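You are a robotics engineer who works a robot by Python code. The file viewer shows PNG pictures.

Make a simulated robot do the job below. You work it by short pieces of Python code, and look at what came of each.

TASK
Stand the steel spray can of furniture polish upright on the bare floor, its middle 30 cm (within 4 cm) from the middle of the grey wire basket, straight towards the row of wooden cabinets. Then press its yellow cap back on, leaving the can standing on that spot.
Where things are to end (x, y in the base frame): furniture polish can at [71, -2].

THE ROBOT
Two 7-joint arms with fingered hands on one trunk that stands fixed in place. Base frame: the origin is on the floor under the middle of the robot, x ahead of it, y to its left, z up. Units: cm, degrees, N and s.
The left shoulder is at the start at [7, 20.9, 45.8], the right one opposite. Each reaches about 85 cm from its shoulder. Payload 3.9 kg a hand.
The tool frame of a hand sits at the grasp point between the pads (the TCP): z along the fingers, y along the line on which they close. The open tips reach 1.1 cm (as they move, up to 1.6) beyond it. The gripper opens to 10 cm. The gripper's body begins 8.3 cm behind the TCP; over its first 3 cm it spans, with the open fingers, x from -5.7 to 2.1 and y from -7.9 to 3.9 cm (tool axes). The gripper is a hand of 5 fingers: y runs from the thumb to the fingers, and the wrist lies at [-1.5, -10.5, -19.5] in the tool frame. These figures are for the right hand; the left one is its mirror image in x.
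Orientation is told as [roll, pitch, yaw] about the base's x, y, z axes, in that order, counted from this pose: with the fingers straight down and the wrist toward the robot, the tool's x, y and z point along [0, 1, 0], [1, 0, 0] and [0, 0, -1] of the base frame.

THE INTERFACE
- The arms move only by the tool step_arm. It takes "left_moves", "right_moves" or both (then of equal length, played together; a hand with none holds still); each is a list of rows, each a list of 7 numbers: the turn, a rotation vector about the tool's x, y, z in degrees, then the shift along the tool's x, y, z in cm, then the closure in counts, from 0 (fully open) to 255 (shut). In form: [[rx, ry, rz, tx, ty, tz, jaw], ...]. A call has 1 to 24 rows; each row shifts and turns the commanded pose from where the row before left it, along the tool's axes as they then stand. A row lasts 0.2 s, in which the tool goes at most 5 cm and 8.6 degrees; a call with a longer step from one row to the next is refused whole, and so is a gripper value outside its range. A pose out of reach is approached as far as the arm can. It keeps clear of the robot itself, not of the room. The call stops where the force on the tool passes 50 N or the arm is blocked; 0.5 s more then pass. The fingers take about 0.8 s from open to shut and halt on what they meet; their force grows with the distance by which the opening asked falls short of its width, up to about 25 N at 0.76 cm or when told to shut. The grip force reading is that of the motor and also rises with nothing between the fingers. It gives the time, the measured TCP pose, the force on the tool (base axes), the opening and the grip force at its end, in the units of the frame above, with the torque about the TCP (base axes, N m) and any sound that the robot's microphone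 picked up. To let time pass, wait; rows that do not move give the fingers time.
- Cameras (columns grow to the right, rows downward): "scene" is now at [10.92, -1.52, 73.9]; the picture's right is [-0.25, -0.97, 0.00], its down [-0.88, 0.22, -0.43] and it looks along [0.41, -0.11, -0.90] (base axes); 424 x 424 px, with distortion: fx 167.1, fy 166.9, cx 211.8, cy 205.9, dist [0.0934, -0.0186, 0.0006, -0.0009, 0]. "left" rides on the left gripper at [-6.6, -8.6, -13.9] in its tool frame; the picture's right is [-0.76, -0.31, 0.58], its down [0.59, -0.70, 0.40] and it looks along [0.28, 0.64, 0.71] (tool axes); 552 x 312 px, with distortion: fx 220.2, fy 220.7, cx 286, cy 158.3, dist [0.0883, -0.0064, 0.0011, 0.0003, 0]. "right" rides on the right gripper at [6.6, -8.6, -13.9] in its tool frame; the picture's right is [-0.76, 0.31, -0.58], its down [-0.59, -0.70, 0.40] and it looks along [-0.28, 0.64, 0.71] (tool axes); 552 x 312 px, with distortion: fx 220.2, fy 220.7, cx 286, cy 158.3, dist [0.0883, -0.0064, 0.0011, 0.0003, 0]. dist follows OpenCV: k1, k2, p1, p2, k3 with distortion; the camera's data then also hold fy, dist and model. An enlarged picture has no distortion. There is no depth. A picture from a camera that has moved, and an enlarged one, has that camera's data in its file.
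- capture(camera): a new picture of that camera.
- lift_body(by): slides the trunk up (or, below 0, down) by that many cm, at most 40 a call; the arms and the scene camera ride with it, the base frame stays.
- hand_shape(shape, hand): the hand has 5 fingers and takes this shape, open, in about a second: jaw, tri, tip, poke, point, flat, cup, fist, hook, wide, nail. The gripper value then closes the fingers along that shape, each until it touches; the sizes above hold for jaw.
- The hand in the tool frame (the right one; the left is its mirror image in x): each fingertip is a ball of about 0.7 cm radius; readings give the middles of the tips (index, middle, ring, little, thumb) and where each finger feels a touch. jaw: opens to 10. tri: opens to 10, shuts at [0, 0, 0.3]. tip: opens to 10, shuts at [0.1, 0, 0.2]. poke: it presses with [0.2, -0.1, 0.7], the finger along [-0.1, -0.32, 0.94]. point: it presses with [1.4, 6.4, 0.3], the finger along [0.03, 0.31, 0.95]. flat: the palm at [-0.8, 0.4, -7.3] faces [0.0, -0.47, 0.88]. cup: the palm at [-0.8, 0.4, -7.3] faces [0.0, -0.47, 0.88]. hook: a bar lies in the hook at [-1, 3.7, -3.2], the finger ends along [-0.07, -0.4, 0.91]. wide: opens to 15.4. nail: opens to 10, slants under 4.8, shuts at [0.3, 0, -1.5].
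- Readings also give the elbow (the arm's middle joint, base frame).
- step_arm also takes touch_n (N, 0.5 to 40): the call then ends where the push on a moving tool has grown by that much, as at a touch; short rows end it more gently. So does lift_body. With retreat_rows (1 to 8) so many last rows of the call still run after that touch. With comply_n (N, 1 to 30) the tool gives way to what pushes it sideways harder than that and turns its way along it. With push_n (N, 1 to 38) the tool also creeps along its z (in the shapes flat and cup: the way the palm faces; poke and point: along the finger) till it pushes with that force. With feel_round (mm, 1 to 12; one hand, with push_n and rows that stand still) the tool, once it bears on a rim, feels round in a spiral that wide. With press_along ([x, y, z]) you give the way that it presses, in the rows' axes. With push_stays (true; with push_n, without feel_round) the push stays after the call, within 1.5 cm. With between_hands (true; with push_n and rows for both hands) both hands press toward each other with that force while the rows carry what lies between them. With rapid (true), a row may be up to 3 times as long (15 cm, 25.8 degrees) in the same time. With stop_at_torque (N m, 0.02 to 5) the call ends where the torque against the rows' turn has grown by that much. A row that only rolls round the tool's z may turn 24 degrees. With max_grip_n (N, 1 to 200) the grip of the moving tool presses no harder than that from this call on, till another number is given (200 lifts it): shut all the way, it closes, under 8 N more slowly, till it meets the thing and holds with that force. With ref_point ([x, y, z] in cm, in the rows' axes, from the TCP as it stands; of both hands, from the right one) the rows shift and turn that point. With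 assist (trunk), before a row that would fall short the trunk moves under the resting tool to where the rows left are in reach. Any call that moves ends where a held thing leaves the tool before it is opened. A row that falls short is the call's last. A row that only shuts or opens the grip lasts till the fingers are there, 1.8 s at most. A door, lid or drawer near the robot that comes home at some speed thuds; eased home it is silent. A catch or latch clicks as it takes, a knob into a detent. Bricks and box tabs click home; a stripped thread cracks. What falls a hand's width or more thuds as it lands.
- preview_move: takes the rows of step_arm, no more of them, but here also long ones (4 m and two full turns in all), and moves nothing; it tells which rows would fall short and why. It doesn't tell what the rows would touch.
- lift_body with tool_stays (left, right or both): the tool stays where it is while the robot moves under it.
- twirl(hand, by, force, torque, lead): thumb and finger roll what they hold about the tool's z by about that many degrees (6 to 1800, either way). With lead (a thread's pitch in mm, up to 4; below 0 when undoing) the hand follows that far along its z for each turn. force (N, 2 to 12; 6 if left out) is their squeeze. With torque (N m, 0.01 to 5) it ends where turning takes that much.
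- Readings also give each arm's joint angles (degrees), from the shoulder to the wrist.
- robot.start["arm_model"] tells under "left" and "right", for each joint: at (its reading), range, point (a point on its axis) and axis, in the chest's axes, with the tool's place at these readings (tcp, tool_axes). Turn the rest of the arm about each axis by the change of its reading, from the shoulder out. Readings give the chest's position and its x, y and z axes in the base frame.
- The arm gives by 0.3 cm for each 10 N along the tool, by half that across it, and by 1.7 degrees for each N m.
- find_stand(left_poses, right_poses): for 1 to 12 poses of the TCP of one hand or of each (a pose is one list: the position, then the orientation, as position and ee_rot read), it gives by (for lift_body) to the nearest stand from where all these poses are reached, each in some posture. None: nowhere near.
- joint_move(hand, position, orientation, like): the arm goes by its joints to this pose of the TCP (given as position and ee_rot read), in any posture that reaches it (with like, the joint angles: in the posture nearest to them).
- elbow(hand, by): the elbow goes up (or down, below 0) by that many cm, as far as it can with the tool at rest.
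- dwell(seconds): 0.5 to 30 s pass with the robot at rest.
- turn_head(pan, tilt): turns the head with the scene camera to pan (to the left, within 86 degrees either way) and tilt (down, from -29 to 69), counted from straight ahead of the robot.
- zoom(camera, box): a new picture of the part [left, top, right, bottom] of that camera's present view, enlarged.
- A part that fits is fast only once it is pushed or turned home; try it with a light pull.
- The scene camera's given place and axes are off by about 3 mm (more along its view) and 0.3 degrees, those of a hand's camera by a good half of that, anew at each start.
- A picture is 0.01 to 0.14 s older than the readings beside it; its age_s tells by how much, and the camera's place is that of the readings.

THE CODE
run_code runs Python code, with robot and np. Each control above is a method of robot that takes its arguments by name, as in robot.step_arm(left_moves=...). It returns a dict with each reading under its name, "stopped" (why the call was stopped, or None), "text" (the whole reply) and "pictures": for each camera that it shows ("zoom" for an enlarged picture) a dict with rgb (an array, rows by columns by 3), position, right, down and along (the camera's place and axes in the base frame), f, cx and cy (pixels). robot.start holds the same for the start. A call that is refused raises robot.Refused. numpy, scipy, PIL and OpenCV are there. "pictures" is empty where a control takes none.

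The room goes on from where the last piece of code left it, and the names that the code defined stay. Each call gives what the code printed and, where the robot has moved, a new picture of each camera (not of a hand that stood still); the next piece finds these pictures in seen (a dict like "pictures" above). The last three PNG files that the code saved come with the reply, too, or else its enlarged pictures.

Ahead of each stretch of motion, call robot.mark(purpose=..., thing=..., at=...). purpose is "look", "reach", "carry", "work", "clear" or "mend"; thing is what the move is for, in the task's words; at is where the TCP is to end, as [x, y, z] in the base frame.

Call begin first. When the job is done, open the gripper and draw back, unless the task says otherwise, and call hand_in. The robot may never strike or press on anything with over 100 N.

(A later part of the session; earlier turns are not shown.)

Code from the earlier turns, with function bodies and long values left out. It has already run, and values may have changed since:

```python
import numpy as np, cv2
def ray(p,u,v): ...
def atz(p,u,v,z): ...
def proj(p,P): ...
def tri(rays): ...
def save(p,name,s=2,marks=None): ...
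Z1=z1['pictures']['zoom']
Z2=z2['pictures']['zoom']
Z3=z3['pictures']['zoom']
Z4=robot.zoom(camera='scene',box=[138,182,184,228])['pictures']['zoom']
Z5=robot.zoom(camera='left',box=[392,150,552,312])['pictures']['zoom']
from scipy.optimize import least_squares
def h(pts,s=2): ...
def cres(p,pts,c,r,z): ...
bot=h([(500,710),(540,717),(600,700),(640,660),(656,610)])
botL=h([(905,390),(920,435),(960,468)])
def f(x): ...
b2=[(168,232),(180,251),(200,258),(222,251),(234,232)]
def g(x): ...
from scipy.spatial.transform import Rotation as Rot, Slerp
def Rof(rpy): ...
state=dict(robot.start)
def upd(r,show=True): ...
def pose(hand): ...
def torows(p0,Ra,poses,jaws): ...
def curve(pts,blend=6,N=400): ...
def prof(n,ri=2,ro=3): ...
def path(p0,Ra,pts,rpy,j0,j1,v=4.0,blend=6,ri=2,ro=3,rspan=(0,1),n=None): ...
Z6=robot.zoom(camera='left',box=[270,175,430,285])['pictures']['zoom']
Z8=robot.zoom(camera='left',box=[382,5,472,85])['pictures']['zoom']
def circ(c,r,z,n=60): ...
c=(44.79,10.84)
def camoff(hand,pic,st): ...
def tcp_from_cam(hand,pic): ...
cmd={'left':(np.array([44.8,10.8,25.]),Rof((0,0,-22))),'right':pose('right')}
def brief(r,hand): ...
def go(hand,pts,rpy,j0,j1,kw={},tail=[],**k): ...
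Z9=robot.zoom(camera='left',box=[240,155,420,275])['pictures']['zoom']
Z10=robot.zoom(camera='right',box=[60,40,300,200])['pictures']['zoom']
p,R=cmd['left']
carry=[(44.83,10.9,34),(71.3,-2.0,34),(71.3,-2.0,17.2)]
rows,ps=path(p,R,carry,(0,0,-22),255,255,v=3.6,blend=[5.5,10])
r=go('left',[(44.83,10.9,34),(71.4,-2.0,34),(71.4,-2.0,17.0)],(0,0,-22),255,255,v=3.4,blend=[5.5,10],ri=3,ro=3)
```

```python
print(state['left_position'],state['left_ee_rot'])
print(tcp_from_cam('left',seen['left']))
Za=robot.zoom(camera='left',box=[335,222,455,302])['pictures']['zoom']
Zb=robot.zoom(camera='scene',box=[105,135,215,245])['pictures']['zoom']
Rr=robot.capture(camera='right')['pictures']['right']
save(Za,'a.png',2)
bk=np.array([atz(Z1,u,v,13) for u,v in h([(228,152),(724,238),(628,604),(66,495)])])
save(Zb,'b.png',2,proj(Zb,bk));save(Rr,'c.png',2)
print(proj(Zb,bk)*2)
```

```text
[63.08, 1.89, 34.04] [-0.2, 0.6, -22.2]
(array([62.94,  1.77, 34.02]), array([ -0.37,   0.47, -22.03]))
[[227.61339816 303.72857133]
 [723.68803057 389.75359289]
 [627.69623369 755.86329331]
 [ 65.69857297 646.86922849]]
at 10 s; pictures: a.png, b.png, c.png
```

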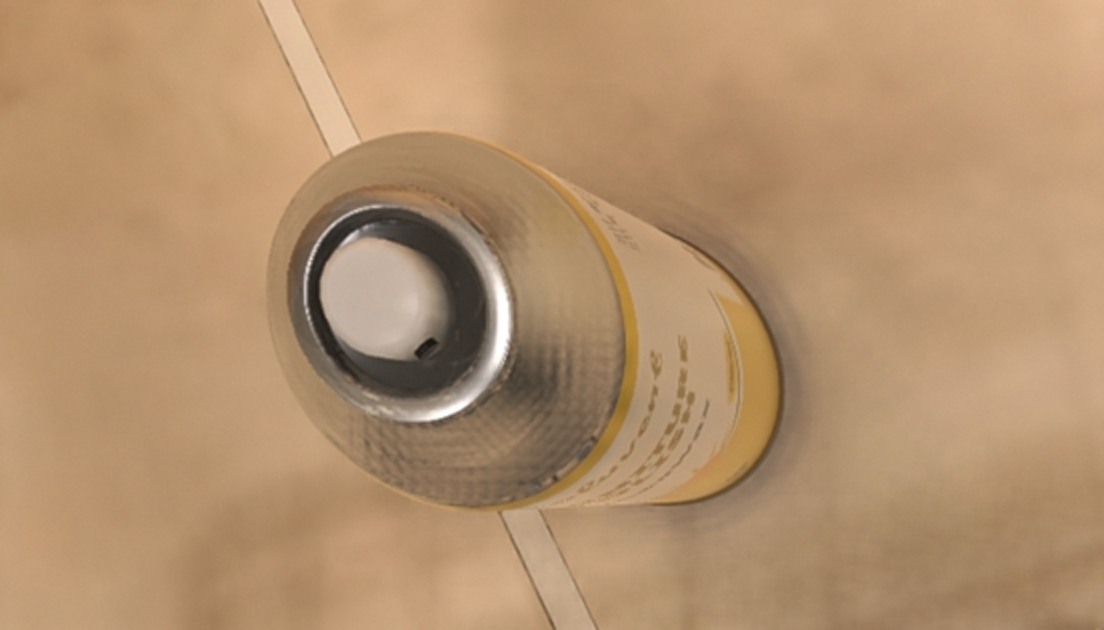

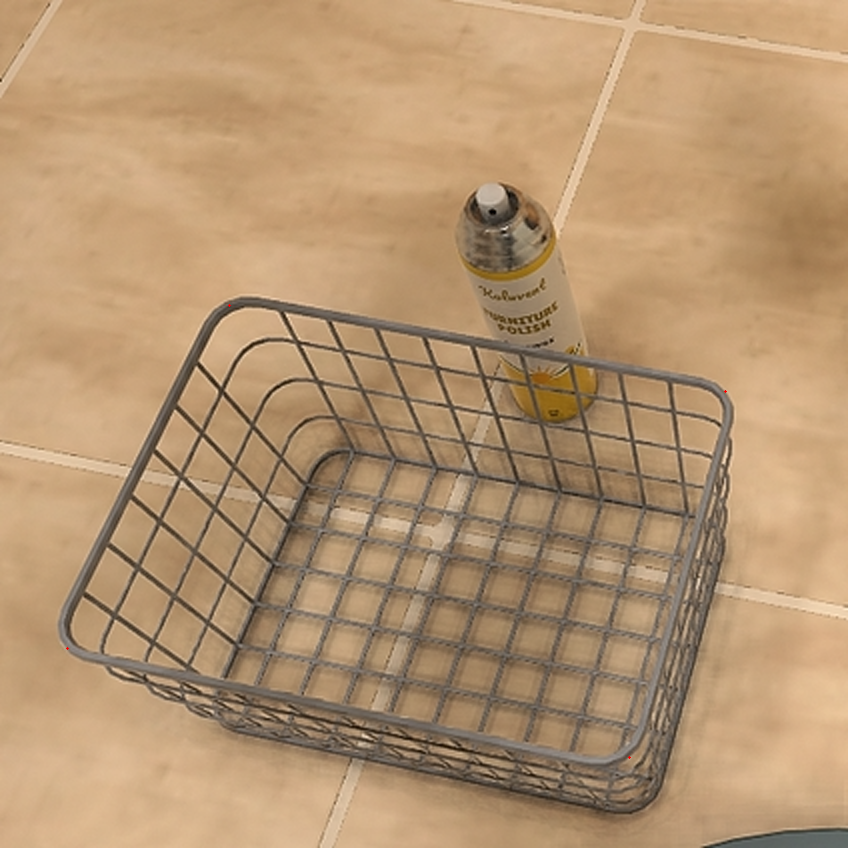

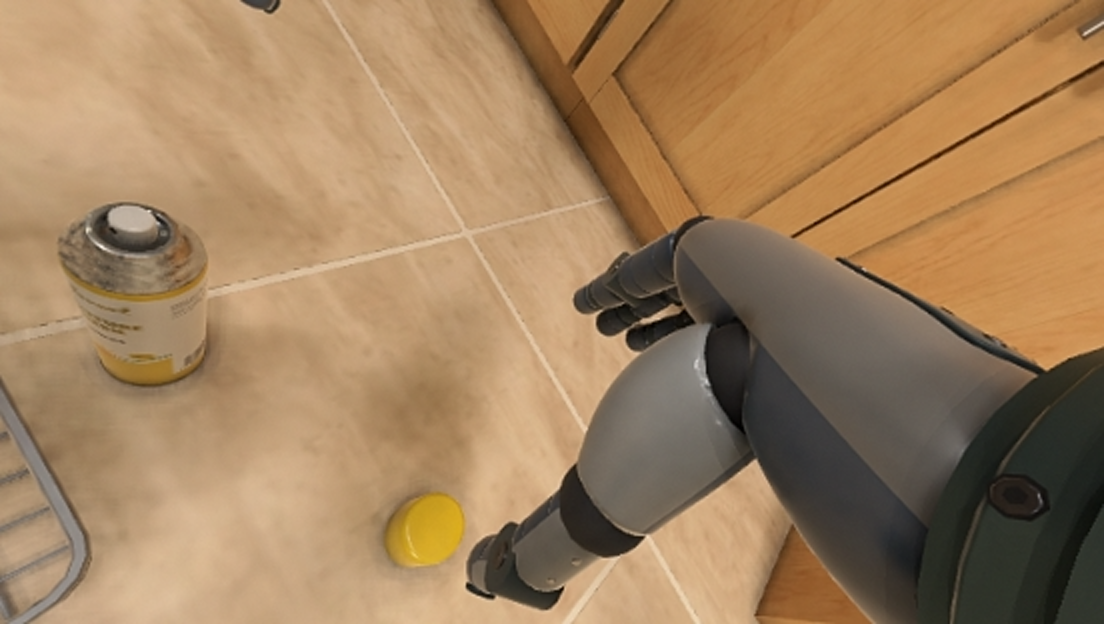

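```python
Zc=robot.zoom(camera='right',box=[10,92,130,200])['pictures']['zoom']
Zd=robot.zoom(camera='scene',box=[152,152,196,196])['pictures']['zoom']
botA=h([(782,385),(770,445),(730,487),(690,502),(760,308),(720,262)])
shA=h([(625,345),(600,440),(545,492),(610,270),(570,200),(500,148),(430,132),(268,290),(300,190),(310,410),(400,490)])
cupA=h([(514,320),(490,392),(425,422),(340,385),(303,285),(385,197),(470,232)])
def f(x):
    c=x[:2]
    return np.concatenate([cres(Za,botA,c,x[2],0.1),cres(Za,shA,c,x[2],x[3]),cres(Za,cupA,c,x[4],x[5])])
s=least_squares(f,[60,2,2.6,16.4,1.6,18.6]);print(s.x.round(2),s.fun.round(2))
c2=s.x[:2]
m=lambda Z:np.vstack([proj(Z,circ(c2,s.x[2],.1)),proj(Z,circ(c2,s.x[2],s.x[3])),proj(Z,circ(c2,s.x[4],s.x[5],30))])
save(Zc,'a.png',3,m(Zc));save(Zd,'b.png',2,m(Zd))
```

```text
[60.05  2.99  2.65 16.95  1.51 18.76] [-0.04 -0.05 -0.02  0.04  0.08  0.16 -0.04 -0.02  0.01 -0.04  0.    0.01
 -0.01  0.01  0.01 -0.07 -0.02 -0.    0.04  0.06  0.05 -0.01 -0.05 -0.09]
at 10 s; pictures: a.png, b.png
```

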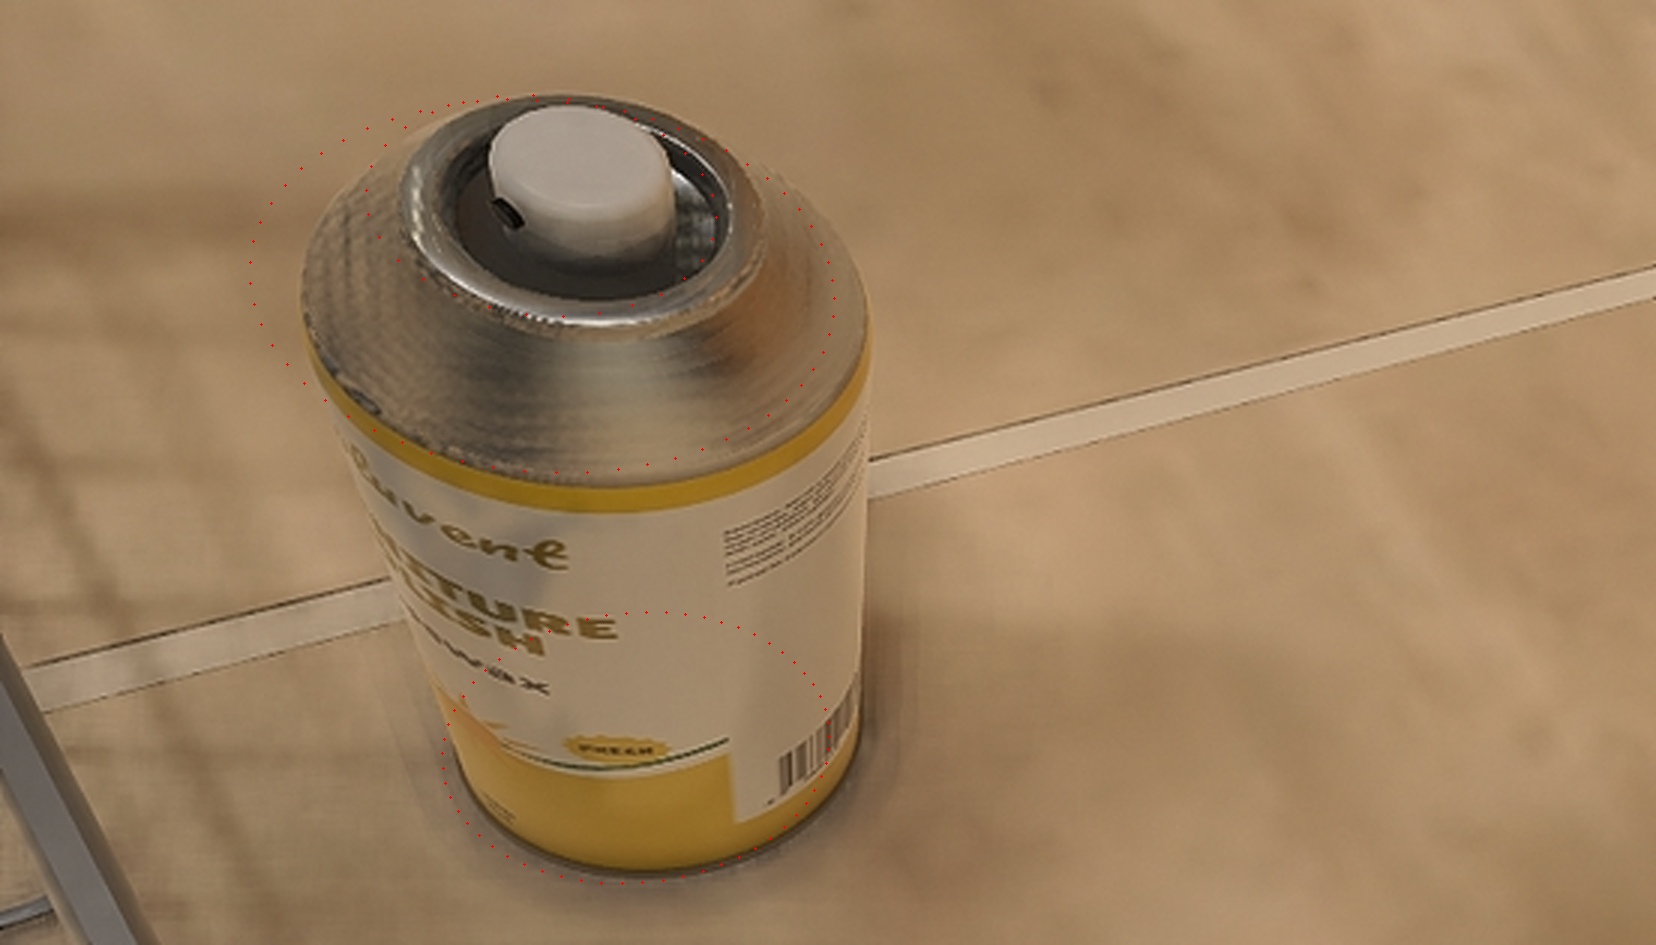

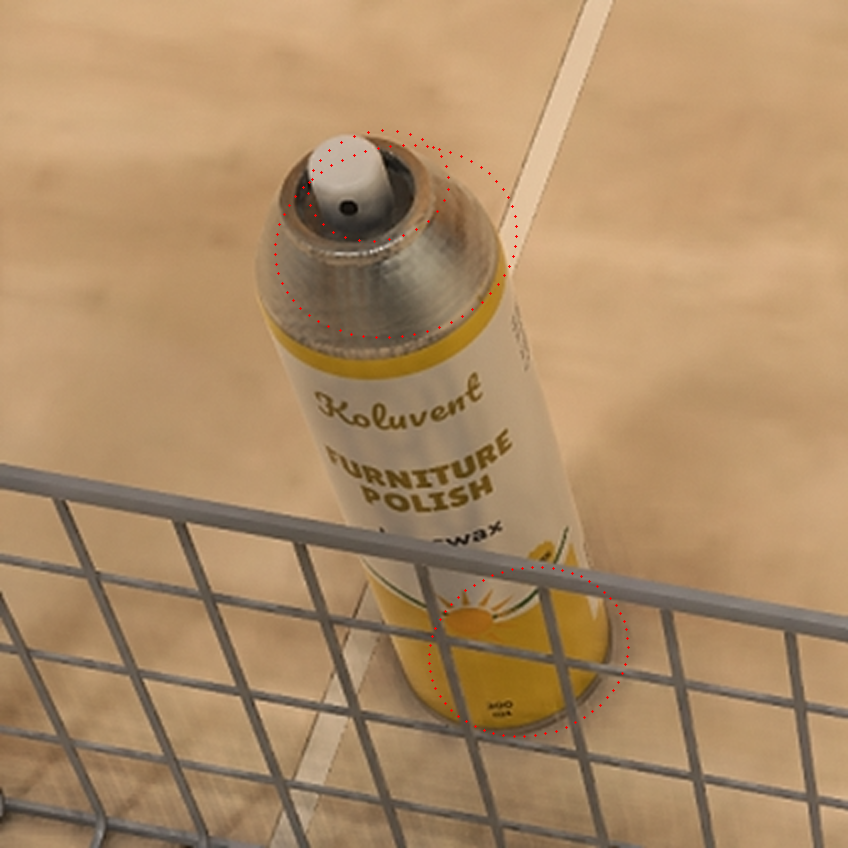

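```python
sc=h([(280,307),(480,342),(680,377)]);lf=h([(600,80),(850,46),(1090,17)]);rt=h([(5,400),(40,462),(70,520)])
n=np.array([np.cos(np.radians(-25.5)),np.sin(np.radians(-25.5))])
for z in (12,12.5,13,13.5):
    print(z,[[round(float((atz(Z,u,v,z)[:2]-c2)@n),2) for u,v in pts] for Z,pts in ((Zb,sc),(Z5,lf),(Rr,rt))])
# nozzle top
X,e=tri([ray(Za,*h([(370,298)])[0]),ray(Zc,*h([(578,160)],3)[0]),ray(Zd,*h([(347,165)])[0])]);print(X.round(2),e)
X,e=tri([ray(Za,*h([(408,308)])[0]),ray(Zc,*h([(583,212)],3)[0]),ray(Zd,*h([(357,197)])[0])]);print(X.round(2),e)
print(robot.preview_move(left_moves=[[0,0,0,0,0,0,0]])['text'])
```

```text
12 [[-4.62, -4.71, -4.81], [-4.8, -4.95, -5.21], [-6.21, -6.33, -6.48]]
12.5 [[-4.92, -5.02, -5.11], [-5.0, -5.15, -5.4], [-6.18, -6.31, -6.45]]
13 [[-5.23, -5.32, -5.41], [-5.2, -5.35, -5.6], [-6.16, -6.28, -6.42]]
13.5 [[-5.53, -5.62, -5.72], [-5.4, -5.55, -5.79], [-6.13, -6.25, -6.39]]
[60.61  3.36 18.77] [0.16795791785253042, 0.15393181763284047, 0.20818527724698646]
[60.4   3.26 17.94] [0.2480238475372217, 0.2199780580792994, 0.3011305192295454]
every row is in reach
left fingertips at the last pose, as now bent (base frame): [[63.5, 0.7, 33.7], [63.8, 2.5, 33.6], [62.3, 4.8, 38.1], [62.8, 5.7, 38.9], [62.3, 2.2, 33.7]]
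at 10 s; pictures: scene, left
```

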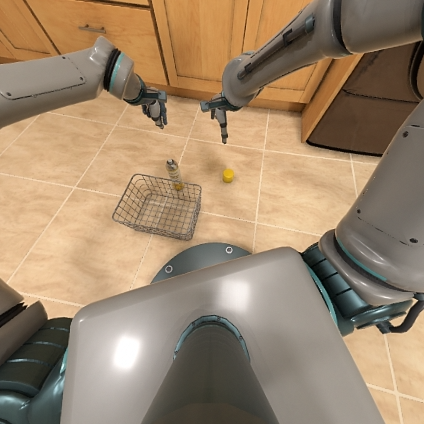

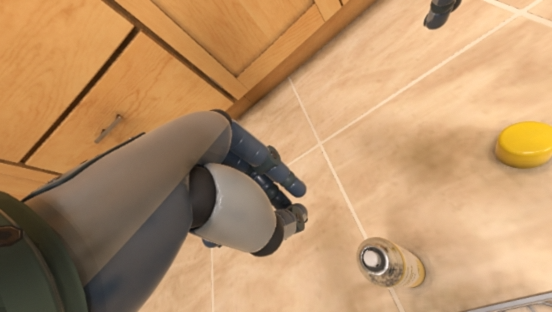

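```python
Za2=robot.zoom(camera='left',box=[335,222,455,302])['pictures']['zoom']
Zc2=robot.zoom(camera='right',box=[10,92,130,200])['pictures']['zoom']
Zd2=robot.zoom(camera='scene',box=[152,152,196,196])['pictures']['zoom']
print(tcp_from_cam('left',Za2),Zd2['position'],Zd['position'],Z4['position'],Zc2['position'],Zc['position'])
save(Za2,'a.png',3);save(Zc2,'b.png',3);save(Zd2,'c.png',2)
```

```text
(array([63.05,  1.95, 33.97]), array([ -0.33,   0.59, -22.2 ])) [10.92 -1.52 73.99] [10.92 -1.52 73.99] [10.92 -1.52 73.9 ] [ 48.81 -10.21  46.94] [ 48.81 -10.21  46.94]
at 10 s; pictures: a.png, b.png, c.png
```

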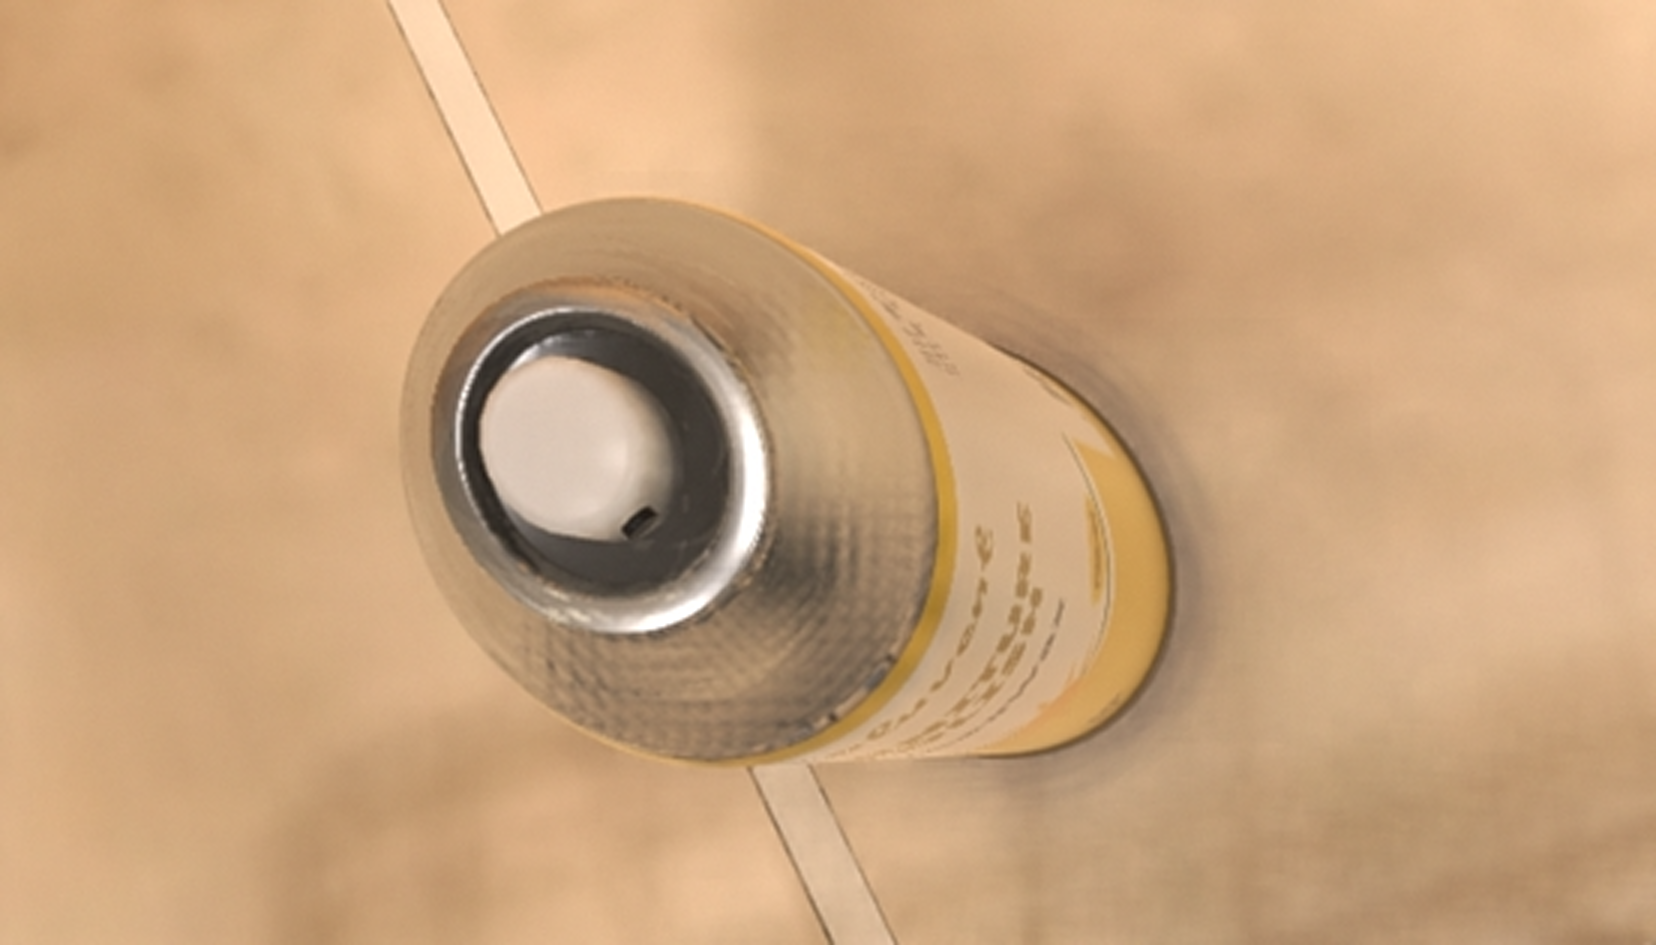

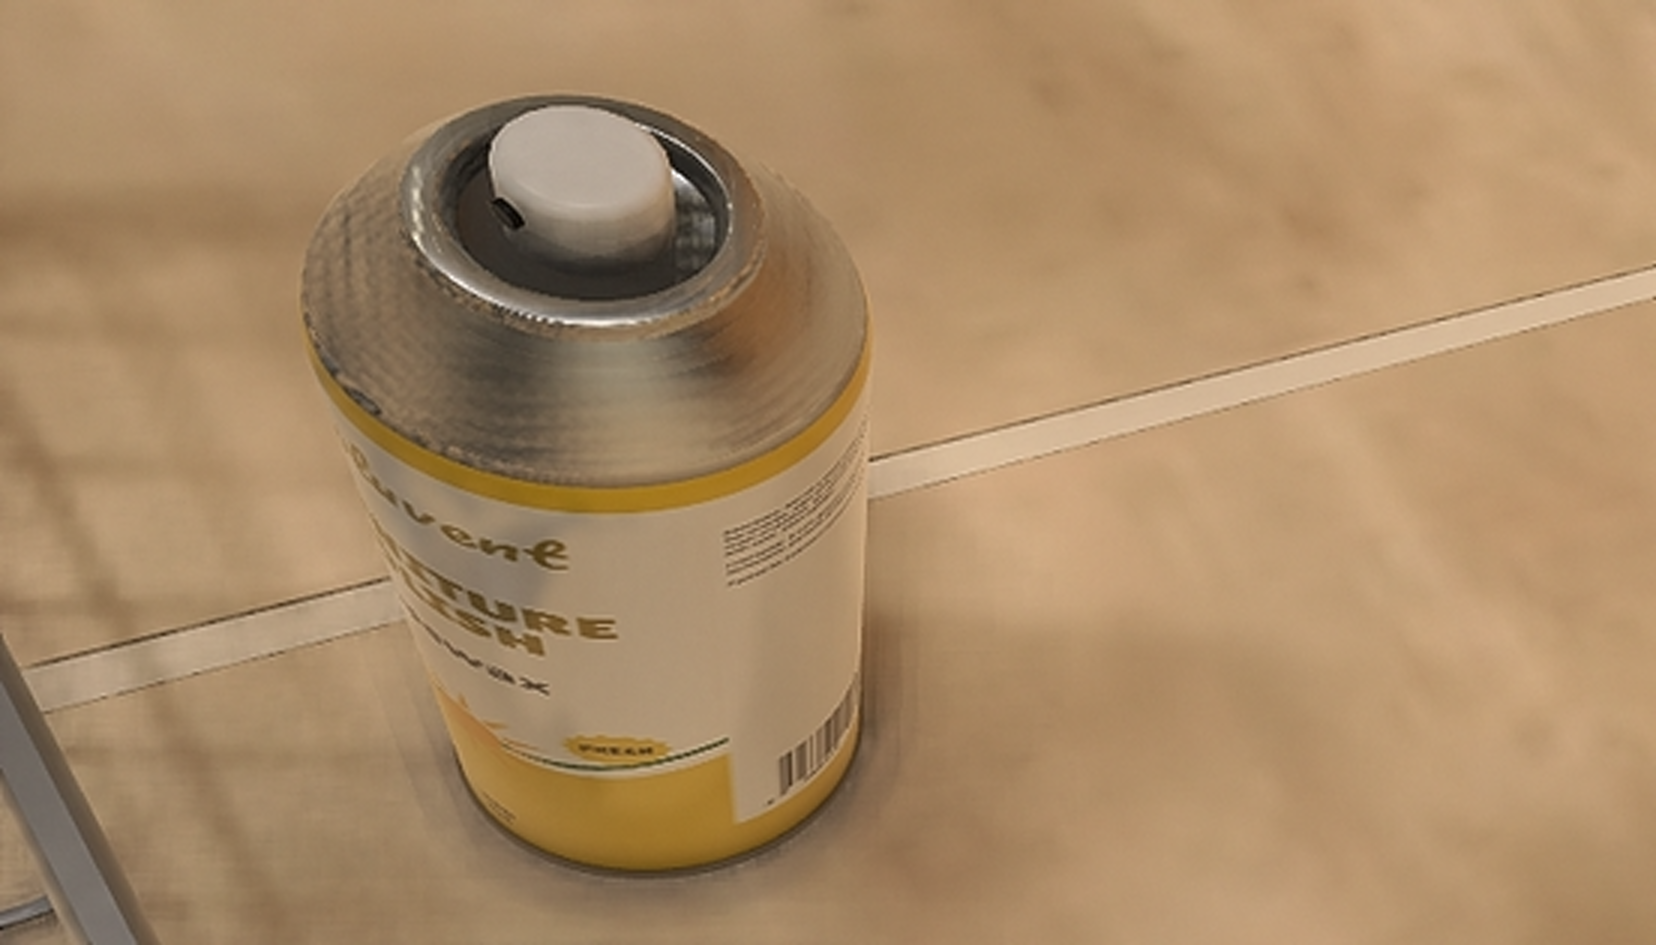

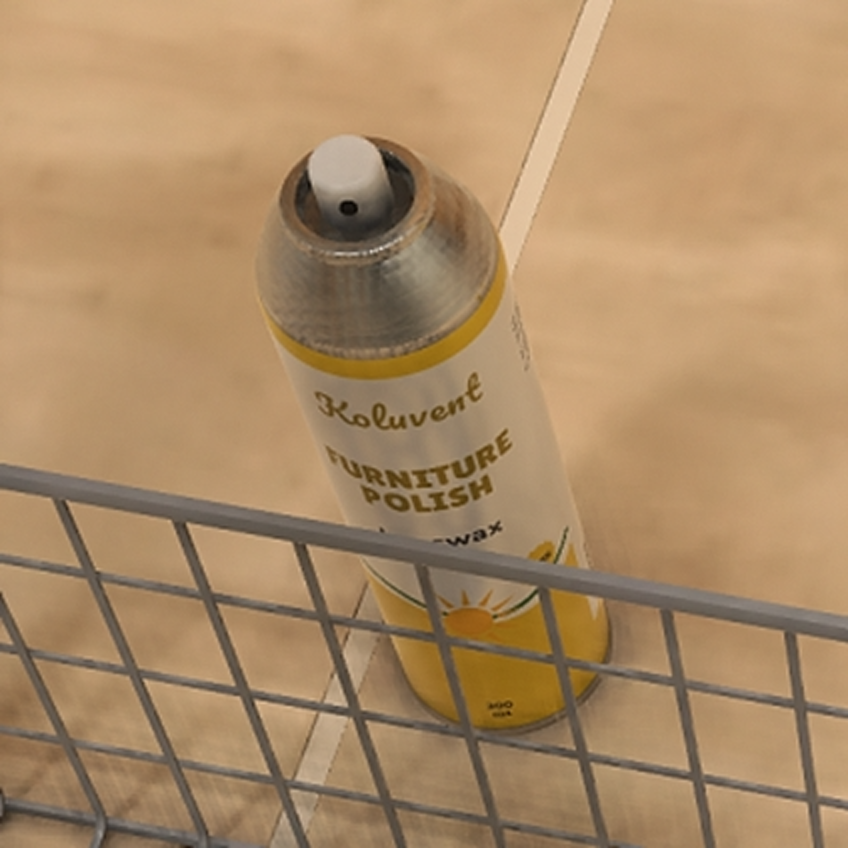

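```python
def adj(p,e):
    C=np.stack([p['right'],p['down'],p['along']],1);q=dict(p)
    q['position']=p['position']+C@e[:3];C2=C@Rot.from_rotvec(e[3:],degrees=True).as_matrix()
    q['right'],q['down'],q['along']=C2.T;return q
def circres(p,pts,c,r,z):
    # distance (cm, across the ray) of each ray to the circle
    P=circ(c,r,z,720);out=[]
    for u,v in pts:
        o,d=ray(p,u,v);X=o+d*(z-o[2])/d[2];w=X[:2]-c;nn=np.linalg.norm(w)
        t=np.array([-w[1],w[0],0])/nn;m=np.cross(t,d);m/=np.linalg.norm(m)
        out.append((nn-r)*abs(m[:2]@w/nn))
    return out
def ptres(p,uv,X):
    o,d=ray(p,*uv);w=X-o;w=w-d*(w@d);return [w@p['right'],w@p['down']]
# (camera, picture, can index, feature, points)
OB=[('s',Z4,0,'bot',bot),('s',Z4,0,'sh',h([(268,410),(300,430),(360,440),(420,426),(470,388),(495,330)])),('s',Z4,0,'noz',h([(319,246)])),
('l',Z5,0,'bot',botL),('l',Z5,0,'sh',h([(980,340),(995,382),(1040,418),(1100,442),(990,295)])),
('l',Z6,0,'bot',h([(828,420),(810,470),(770,502),(730,510),(815,360)])),('l',Z6,0,'sh',h([(618,295),(600,370),(560,420),(500,446),(605,230),(570,178)])),('l',Z6,0,'noz',h([(379,249)])),
('l',Za2,1,'bot',h([(1174,580),(1155,668),(1095,733),(1035,756),(1140,462),(1080,392)],3)),('l',Za2,1,'sh',h([(938,520),(900,660),(818,735),(915,405),(855,300),(750,222),(645,199),(402,420),(450,285),(465,615),(600,737)],3)),('l',Za2,1,'noz',h([(553,447)],3)),
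('r',Zc2,1,'bot',h([(460,765),(510,837),(570,867),(640,877),(740,859),(820,805),(856,745)],3)),('r',Zc2,1,'sh',h([(302,310),(330,375),(400,435),(500,475),(610,488),(720,470),(810,422),(862,350)],3)),('r',Zc2,1,'noz',h([(578,160)],3)),
('s',Zd2,1,'bot',h([(412,692),(450,724),(505,734),(550,725),(590,693),(612,650)])),('s',Zd2,1,'sh',h([(265,310),(300,345),(360,362),(420,352),(470,320),(498,270)])),('s',Zd2,1,'noz',h([(344,162)]))]
CAPOB=[('s',Z2,'top',[(202,171),(236,197),(170,197)]),('s',Z2,'bot',b2),('r',Z3,'top',[(295,97),(345,150),(320,205),(330,110)]),('r',Z3,'bot',[(206,175),(215,205),(235,219),(215,140)]),
('l',Z8,'top',h([(404,285),(430,222),(500,165),(600,136),(660,147),(686,185)])),('l',Z8,'bot',h([(445,460),(480,485),(530,490),(600,475),(670,432),(706,380)]))]
SIG={'s':(.3,.3),'l':(.17,.17),'r':(.17,.17)}
def unpack(x):
    return dict(c=[x[0:2],x[2:4]],r=x[4],hs=x[5],hn=x[6],zb=x[7],cc=x[8:10],cr=x[10],ch=x[11],e={'s':x[12:18],'l':x[18:24],'r':x[24:30]})
def F(x):
    U=unpack(x);res=[]
    for cam,P,i,ft,pts in OB:
        q=adj(P,U['e'][cam]);z0=U['zb'] if i==0 else 0;sg=.06 if cam=='s' else .04
        if ft=='noz': res+=list(np.array(ptres(q,pts[0],np.r_[U['c'][i],z0+U['hn']]))/sg)
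        else: res+=list(np.array(circres(q,pts,U['c'][i],U['r'],z0+(0.1 if ft=='bot' else U['hs'])))/sg)
    for cam,P,ft,pts in CAPOB:
        q=adj(P,U['e'][cam]);res+=list(np.array(circres(q,pts,U['cc'],U['cr'],0 if ft=='bot' else U['ch']))/.07)
    for k,e in U['e'].items(): res+=list(e[:3]/SIG[k][0])+list(e[3:]/SIG[k][1])
    return np.array(res)
x0=np.r_[44.8,10.8,60.2,3.1,2.65,16,19.5,.5,58,-22.5,2.7,5,np.zeros(18)]
sb=least_squares(F,x0,loss='soft_l1');U=unpack(sb.x)
for k,v in U.items(): print(k,np.round(v,2) if k!='e' else {a:b.round(2) for a,b in v.items()})
print(np.sqrt(np.mean(sb.fun**2)),np.sqrt(np.diag(np.linalg.inv(sb.jac.T@sb.jac)))[:12].round(2))
```

```text
c [[45.01 10.7 ]
 [60.24  2.99]]
r 2.71
hs 16.24
hn 19.57
zb 0.34
cc [ 57.87 -22.85]
cr 2.73
ch 4.92
e {'s': array([ 0.08,  0.15, -0.22,  0.03,  0.16,  0.8 ]), 'l': array([ 0.16, -0.03,  0.14,  0.04, -0.06,  0.07]), 'r': array([ 0.06,  0.21, -0.3 ,  0.4 , -0.02, -0.07])}
1.1255954539081874 [0.15 0.12 0.13 0.13 0.01 0.08 0.11 0.15 0.16 0.15 0.03 0.11]
at 10 s; pictures: none, as the robot has not moved
```

```python
robot.mark(purpose='mend',thing='furniture polish can',at=[60.2,2.5,14.0])
r=upd(robot.hand_shape(shape='jaw',hand='left'),False);brief(r,'left')
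cmd['left']=pose('left')
r=go('left',[(60.19,2.47,25),(60.19,2.47,16.4)],(0,0,-22),0,68,v=3.0,blend=4,ri=2,ro=3,rspan=(0,.6))
Ze=robot.zoom(camera='left',box=[230,140,420,280])['pictures']['zoom']
Zf=robot.zoom(camera='right',box=[0,40,160,200])['pictures']['zoom']
save(Ze,'a.png',2);save(Zf,'b.png',3)
```

```text
stopped None
  clock 11.3
  left_position [63.01, 1.88, 33.94]
  left_ee_rot [-0.2, 0.6, -22.2]
  left_contact_force [-0.2, -0.3, -0.1]
  left_torque [0.01, 0.0, -0.02]
  left_grip_width 9.85
  left_finger_force 0.1
  left_shape jaw
  left_fingertips [[-0.63, 5.33, 0.07], [1.15, 5.39, 0.48], [2.81, 5.02, 0.19], [4.44, 4.41, -1.62], [-0.01, -5.39, 0.41]]
  left_joint angles [122.6, 25.7, 58.7, 87.0, 84.3, 54.5, -156.0]
  left_elbow [30.49, 31.14, 59.05]
  chest position [0.03, 0.07, 45.98]
  extra []
  stopped None
  clock 13.7
  left_position [59.93, 2.44, 16.38]
  left_ee_rot [-0.3, 0.0, -22.2]
  left_contact_force [-0.3, 0.9, 0.4]
  left_torque [0.0, 0.03, 0.02]
  left_grip_width 7.32
  left_finger_force 0.0
  left_shape jaw
  left_fingertips [[-0.57, 4.31, 0.33], [1.12, 4.42, 0.33], [2.73, 4.38, -0.04], [4.25, 4.43, -1.53], [0.04, -4.29, 0.3]]
  left_joint angles [109.5, 24.8, 49.1, 94.6, 58.1, 38.1, -124.5]
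  left_elbow [33.03, 30.93, 53.11]
  left joints allow a turn about the tool's z of [10.0, -120.0]
  chest position [0.03, 0.07, 45.98]
  extra ["left joints allow a turn about the tool's z of: [10.0, -120.0]"]
at 14 s; pictures: scene, left, a.png, b.png
```

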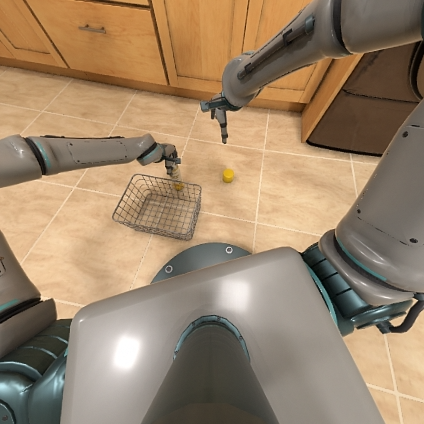

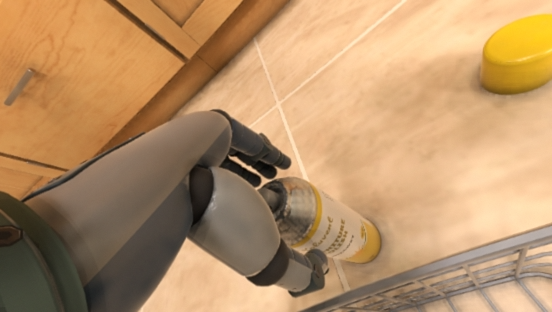

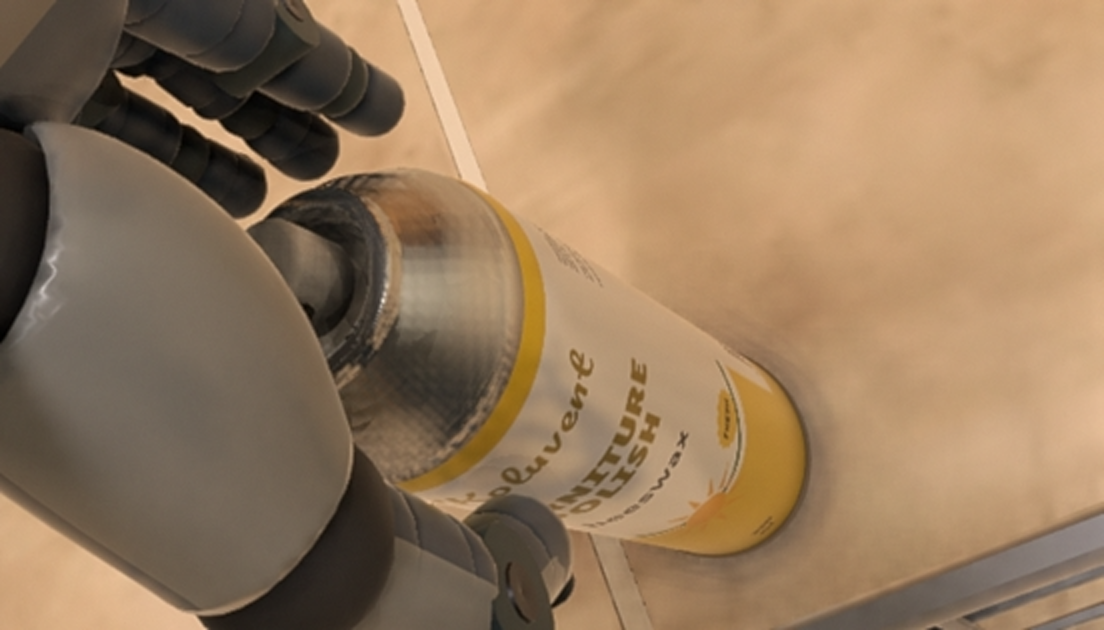

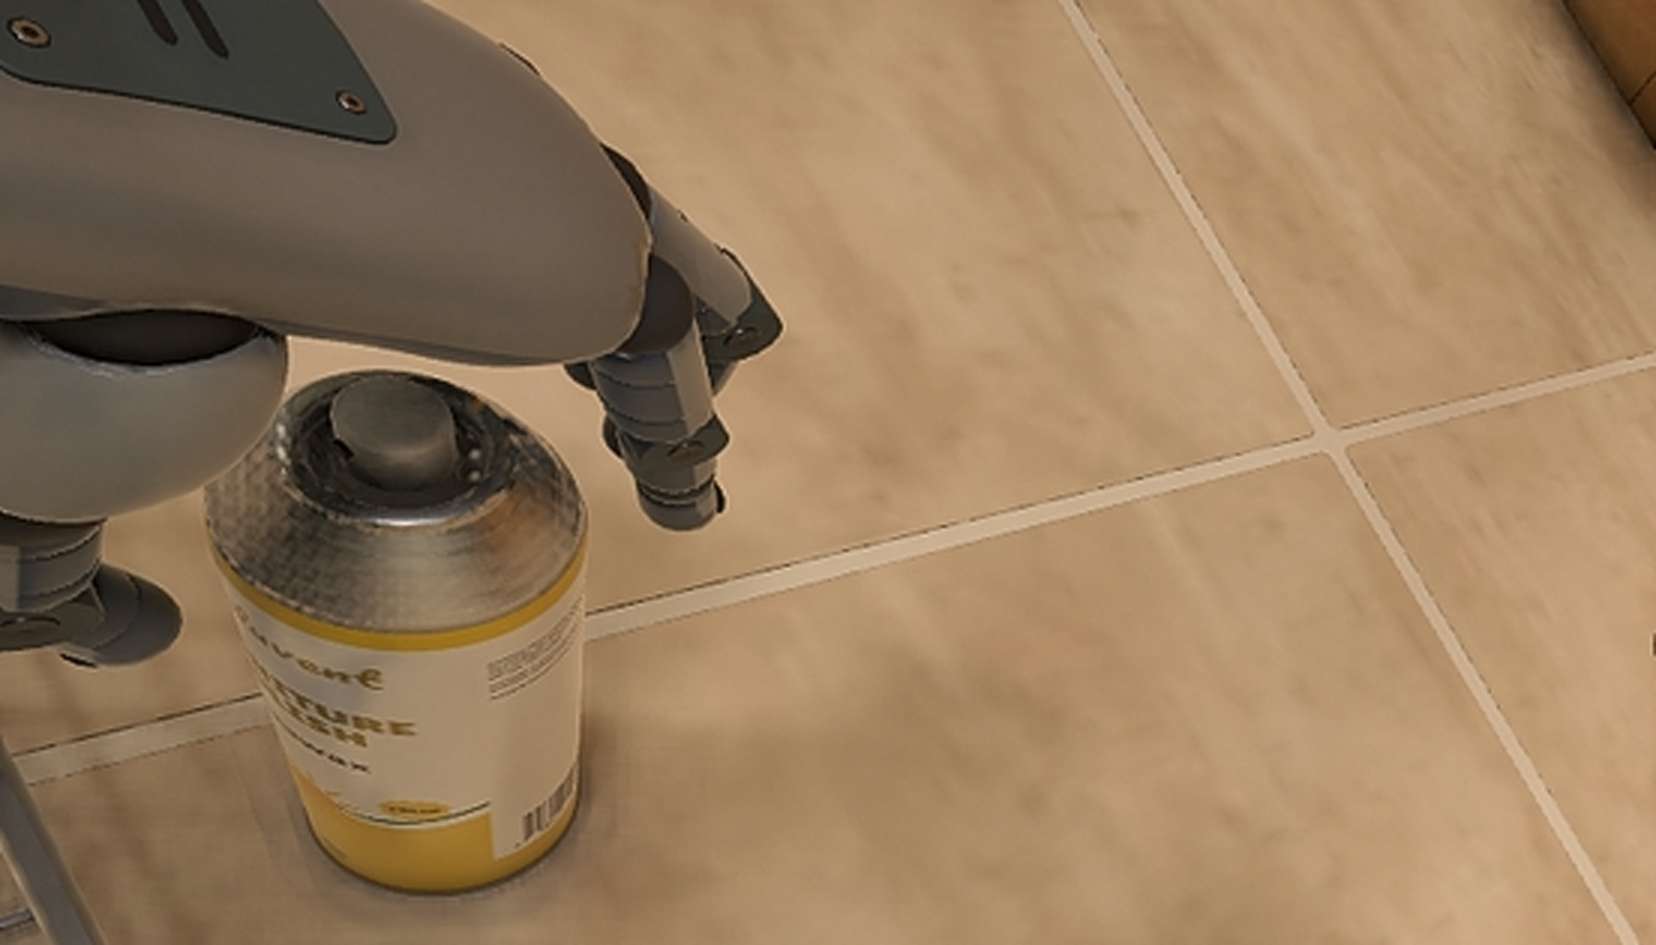

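```python
T,e=tcp_from_cam('left',Ze);print(T,e);Rt=Rof(e)
print('can in tool',Rt.T@(np.r_[U['c'][1],19.57]-T))
q=adj(Zf,U['e']['r'])
for nm,uv in (('thenar',(288,350)),('thenar',(278,410)),('thenar',(245,462)),('thenar',(200,495)),('thenar',(150,515)),('palm',(400,350)),('palm',(500,365)),('noz',(392,408)),('thumb',(135,620)),('index',(678,497))):
    o,d=ray(q,*h([uv],3)[0]);o=Rt.T@(o-T);d=Rt.T@d
    print(nm,[ (o+d*(x-o[0])/d[0]).round(2) for x in (-1,0,0.5)])
ql=adj(Ze,U['e']['l'])
for uv in ((150,158),(230,220),(290,295),(335,385),(352,450)):
    o,d=ray(ql,*h([uv],2)[0]);o=Rt.T@(o-T);d=Rt.T@d
    print(uv,[ (o+d*(x-o[0])/d[0]).round(2) for x in (-2,-1,0)])
```

```text
[60.03  2.57 16.31] [ -0.22   0.11 -22.13]
can in tool [ 0.45185812  0.03011859 -3.26182288]
thenar [array([-1.  , -1.53, -7.68]), array([ 0.  , -1.25, -6.18]), array([ 0.5 , -1.1 , -5.43])]
thenar [array([-1.  , -1.79, -6.26]), array([ 0.  , -1.53, -4.66]), array([ 0.5 , -1.39, -3.87])]
thenar [array([-1.  , -2.31, -5.06]), array([ 0.  , -2.08, -3.39]), array([ 0.5 , -1.96, -2.56])]
thenar [array([-1.  , -2.91, -4.42]), array([ 0.  , -2.72, -2.71]), array([ 0.5 , -2.62, -1.86])]
thenar [array([-1.  , -3.51, -4.18]), array([ 0.  , -3.35, -2.46]), array([ 0.5 , -3.28, -1.59])]
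palm [array([-1.  , -0.26, -7.2 ]), array([ 0.  ,  0.11, -5.67]), array([ 0.5 ,  0.29, -4.91])]
palm [array([-1.  ,  1.02, -6.3 ]), array([ 0.  ,  1.47, -4.72]), array([ 0.5 ,  1.69, -3.92])]
noz [array([-1.  , -0.45, -5.7 ]), array([ 0.  , -0.1 , -4.08]), array([ 0.5 ,  0.08, -3.26])]
thumb [array([-1.  , -4.15, -1.14]), array([ 0.  , -4.03,  0.78]), array([ 0.5 , -3.98,  1.74])]
index [array([-1.  ,  4.08, -0.29]), array([0.  , 4.73, 1.69]), array([0.5 , 5.05, 2.68])]
(150, 158) [array([-2.  , -2.18, -7.99]), array([-1.  , -0.85, -6.76]), array([ 0.  ,  0.48, -5.54])]
(230, 220) [array([-2.  , -2.54, -7.01]), array([-1.  , -1.28, -5.58]), array([ 0.  , -0.03, -4.14])]
(290, 295) [array([-2.  , -3.22, -6.36]), array([-1.  , -2.11, -4.79]), array([ 0.  , -1.01, -3.22])]
(335, 385) [array([-2.  , -4.15, -6.07]), array([-1.  , -3.24, -4.43]), array([ 0.  , -2.33, -2.79])]
(352, 450) [array([-2.  , -4.82, -6.12]), array([-1.  , -4.05, -4.5 ]), array([ 0.  , -3.28, -2.87])]
at 14 s; pictures: none, as the robot has not moved
```

```python
r=go('left',[(60.29,2.40,14.65)],(0,0,-22),68,75,v=1.0,ri=0,ro=1)
if not r['stopped'] and 'left_touch' not in r:
    r=upd(robot.step_arm(left_moves=[[0,0,0,0,0,0,255]],max_grip_n=200),False);brief(r,'left')
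Ze=robot.zoom(camera='left',box=[230,140,420,280])['pictures']['zoom']
Zf=robot.zoom(camera='right',box=[0,40,160,200])['pictures']['zoom']
save(Ze,'a.png',2);save(Zf,'b.png',3)
```

```text
stopped None
  clock 14.7
  left_position [60.07, 2.3, 14.74]
  left_ee_rot [-0.3, 0.0, -22.2]
  left_contact_force [0.8, 0.0, -0.8]
  left_torque [0.02, -0.02, -0.01]
  left_grip_width 6.94
  left_finger_force 0.0
  left_shape jaw
  left_fingertips [[-0.65, 4.25, 0.22], [1.16, 4.28, 0.31], [2.66, 4.31, -0.01], [4.31, 4.22, -1.61], [0.04, -4.29, 0.3]]
  left_joint angles [107.3, 24.0, 48.7, 93.2, 55.7, 37.1, -122.3]
  left_elbow [33.95, 30.55, 52.01]
  left joints allow a turn about the tool's z of [10.0, -120.0]
  chest position [0.03, 0.07, 45.98]
  extra ["left joints allow a turn about the tool's z of: [10.0, -120.0]"]
  stopped None
  clock 16.4
  left_position [60.06, 2.29, 14.77]
  left_ee_rot [-0.3, 0.1, -22.2]
  left_contact_force [-0.2, 0.4, 0.1]
  left_mean force [0.14, -0.06, 0.24]
  left_torque [0.04, 0.05, 0.0]
  left_grip_width 4.35
  left_finger_force 24.9
  left_shape jaw
  left_fingertips [[-0.68, 2.6, 0.38], [1.18, 3.12, 0.39], [2.79, 2.52, -0.02], [4.36, 2.59, -1.2], [-0.11, -3.41, 0.29]]
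  left_touch [[-0.48, 2.27, 0.41], [1.15, 2.63, 0.37], [2.38, 2.13, -0.03], None, [-0.01, -2.87, 0.3]]
  left_joint angles [107.3, 24.0, 48.7, 93.2, 56.0, 37.1, -122.5]
  left_elbow [33.57, 30.23, 52.33]
  left joints allow a turn about the tool's z of [10.0, -120.0]
  chest position [0.03, 0.07, 45.98]
  extra ["left joints allow a turn about the tool's z of: [10.0, -120.0]"]
at 16 s; pictures: scene, left, a.png, b.png
```

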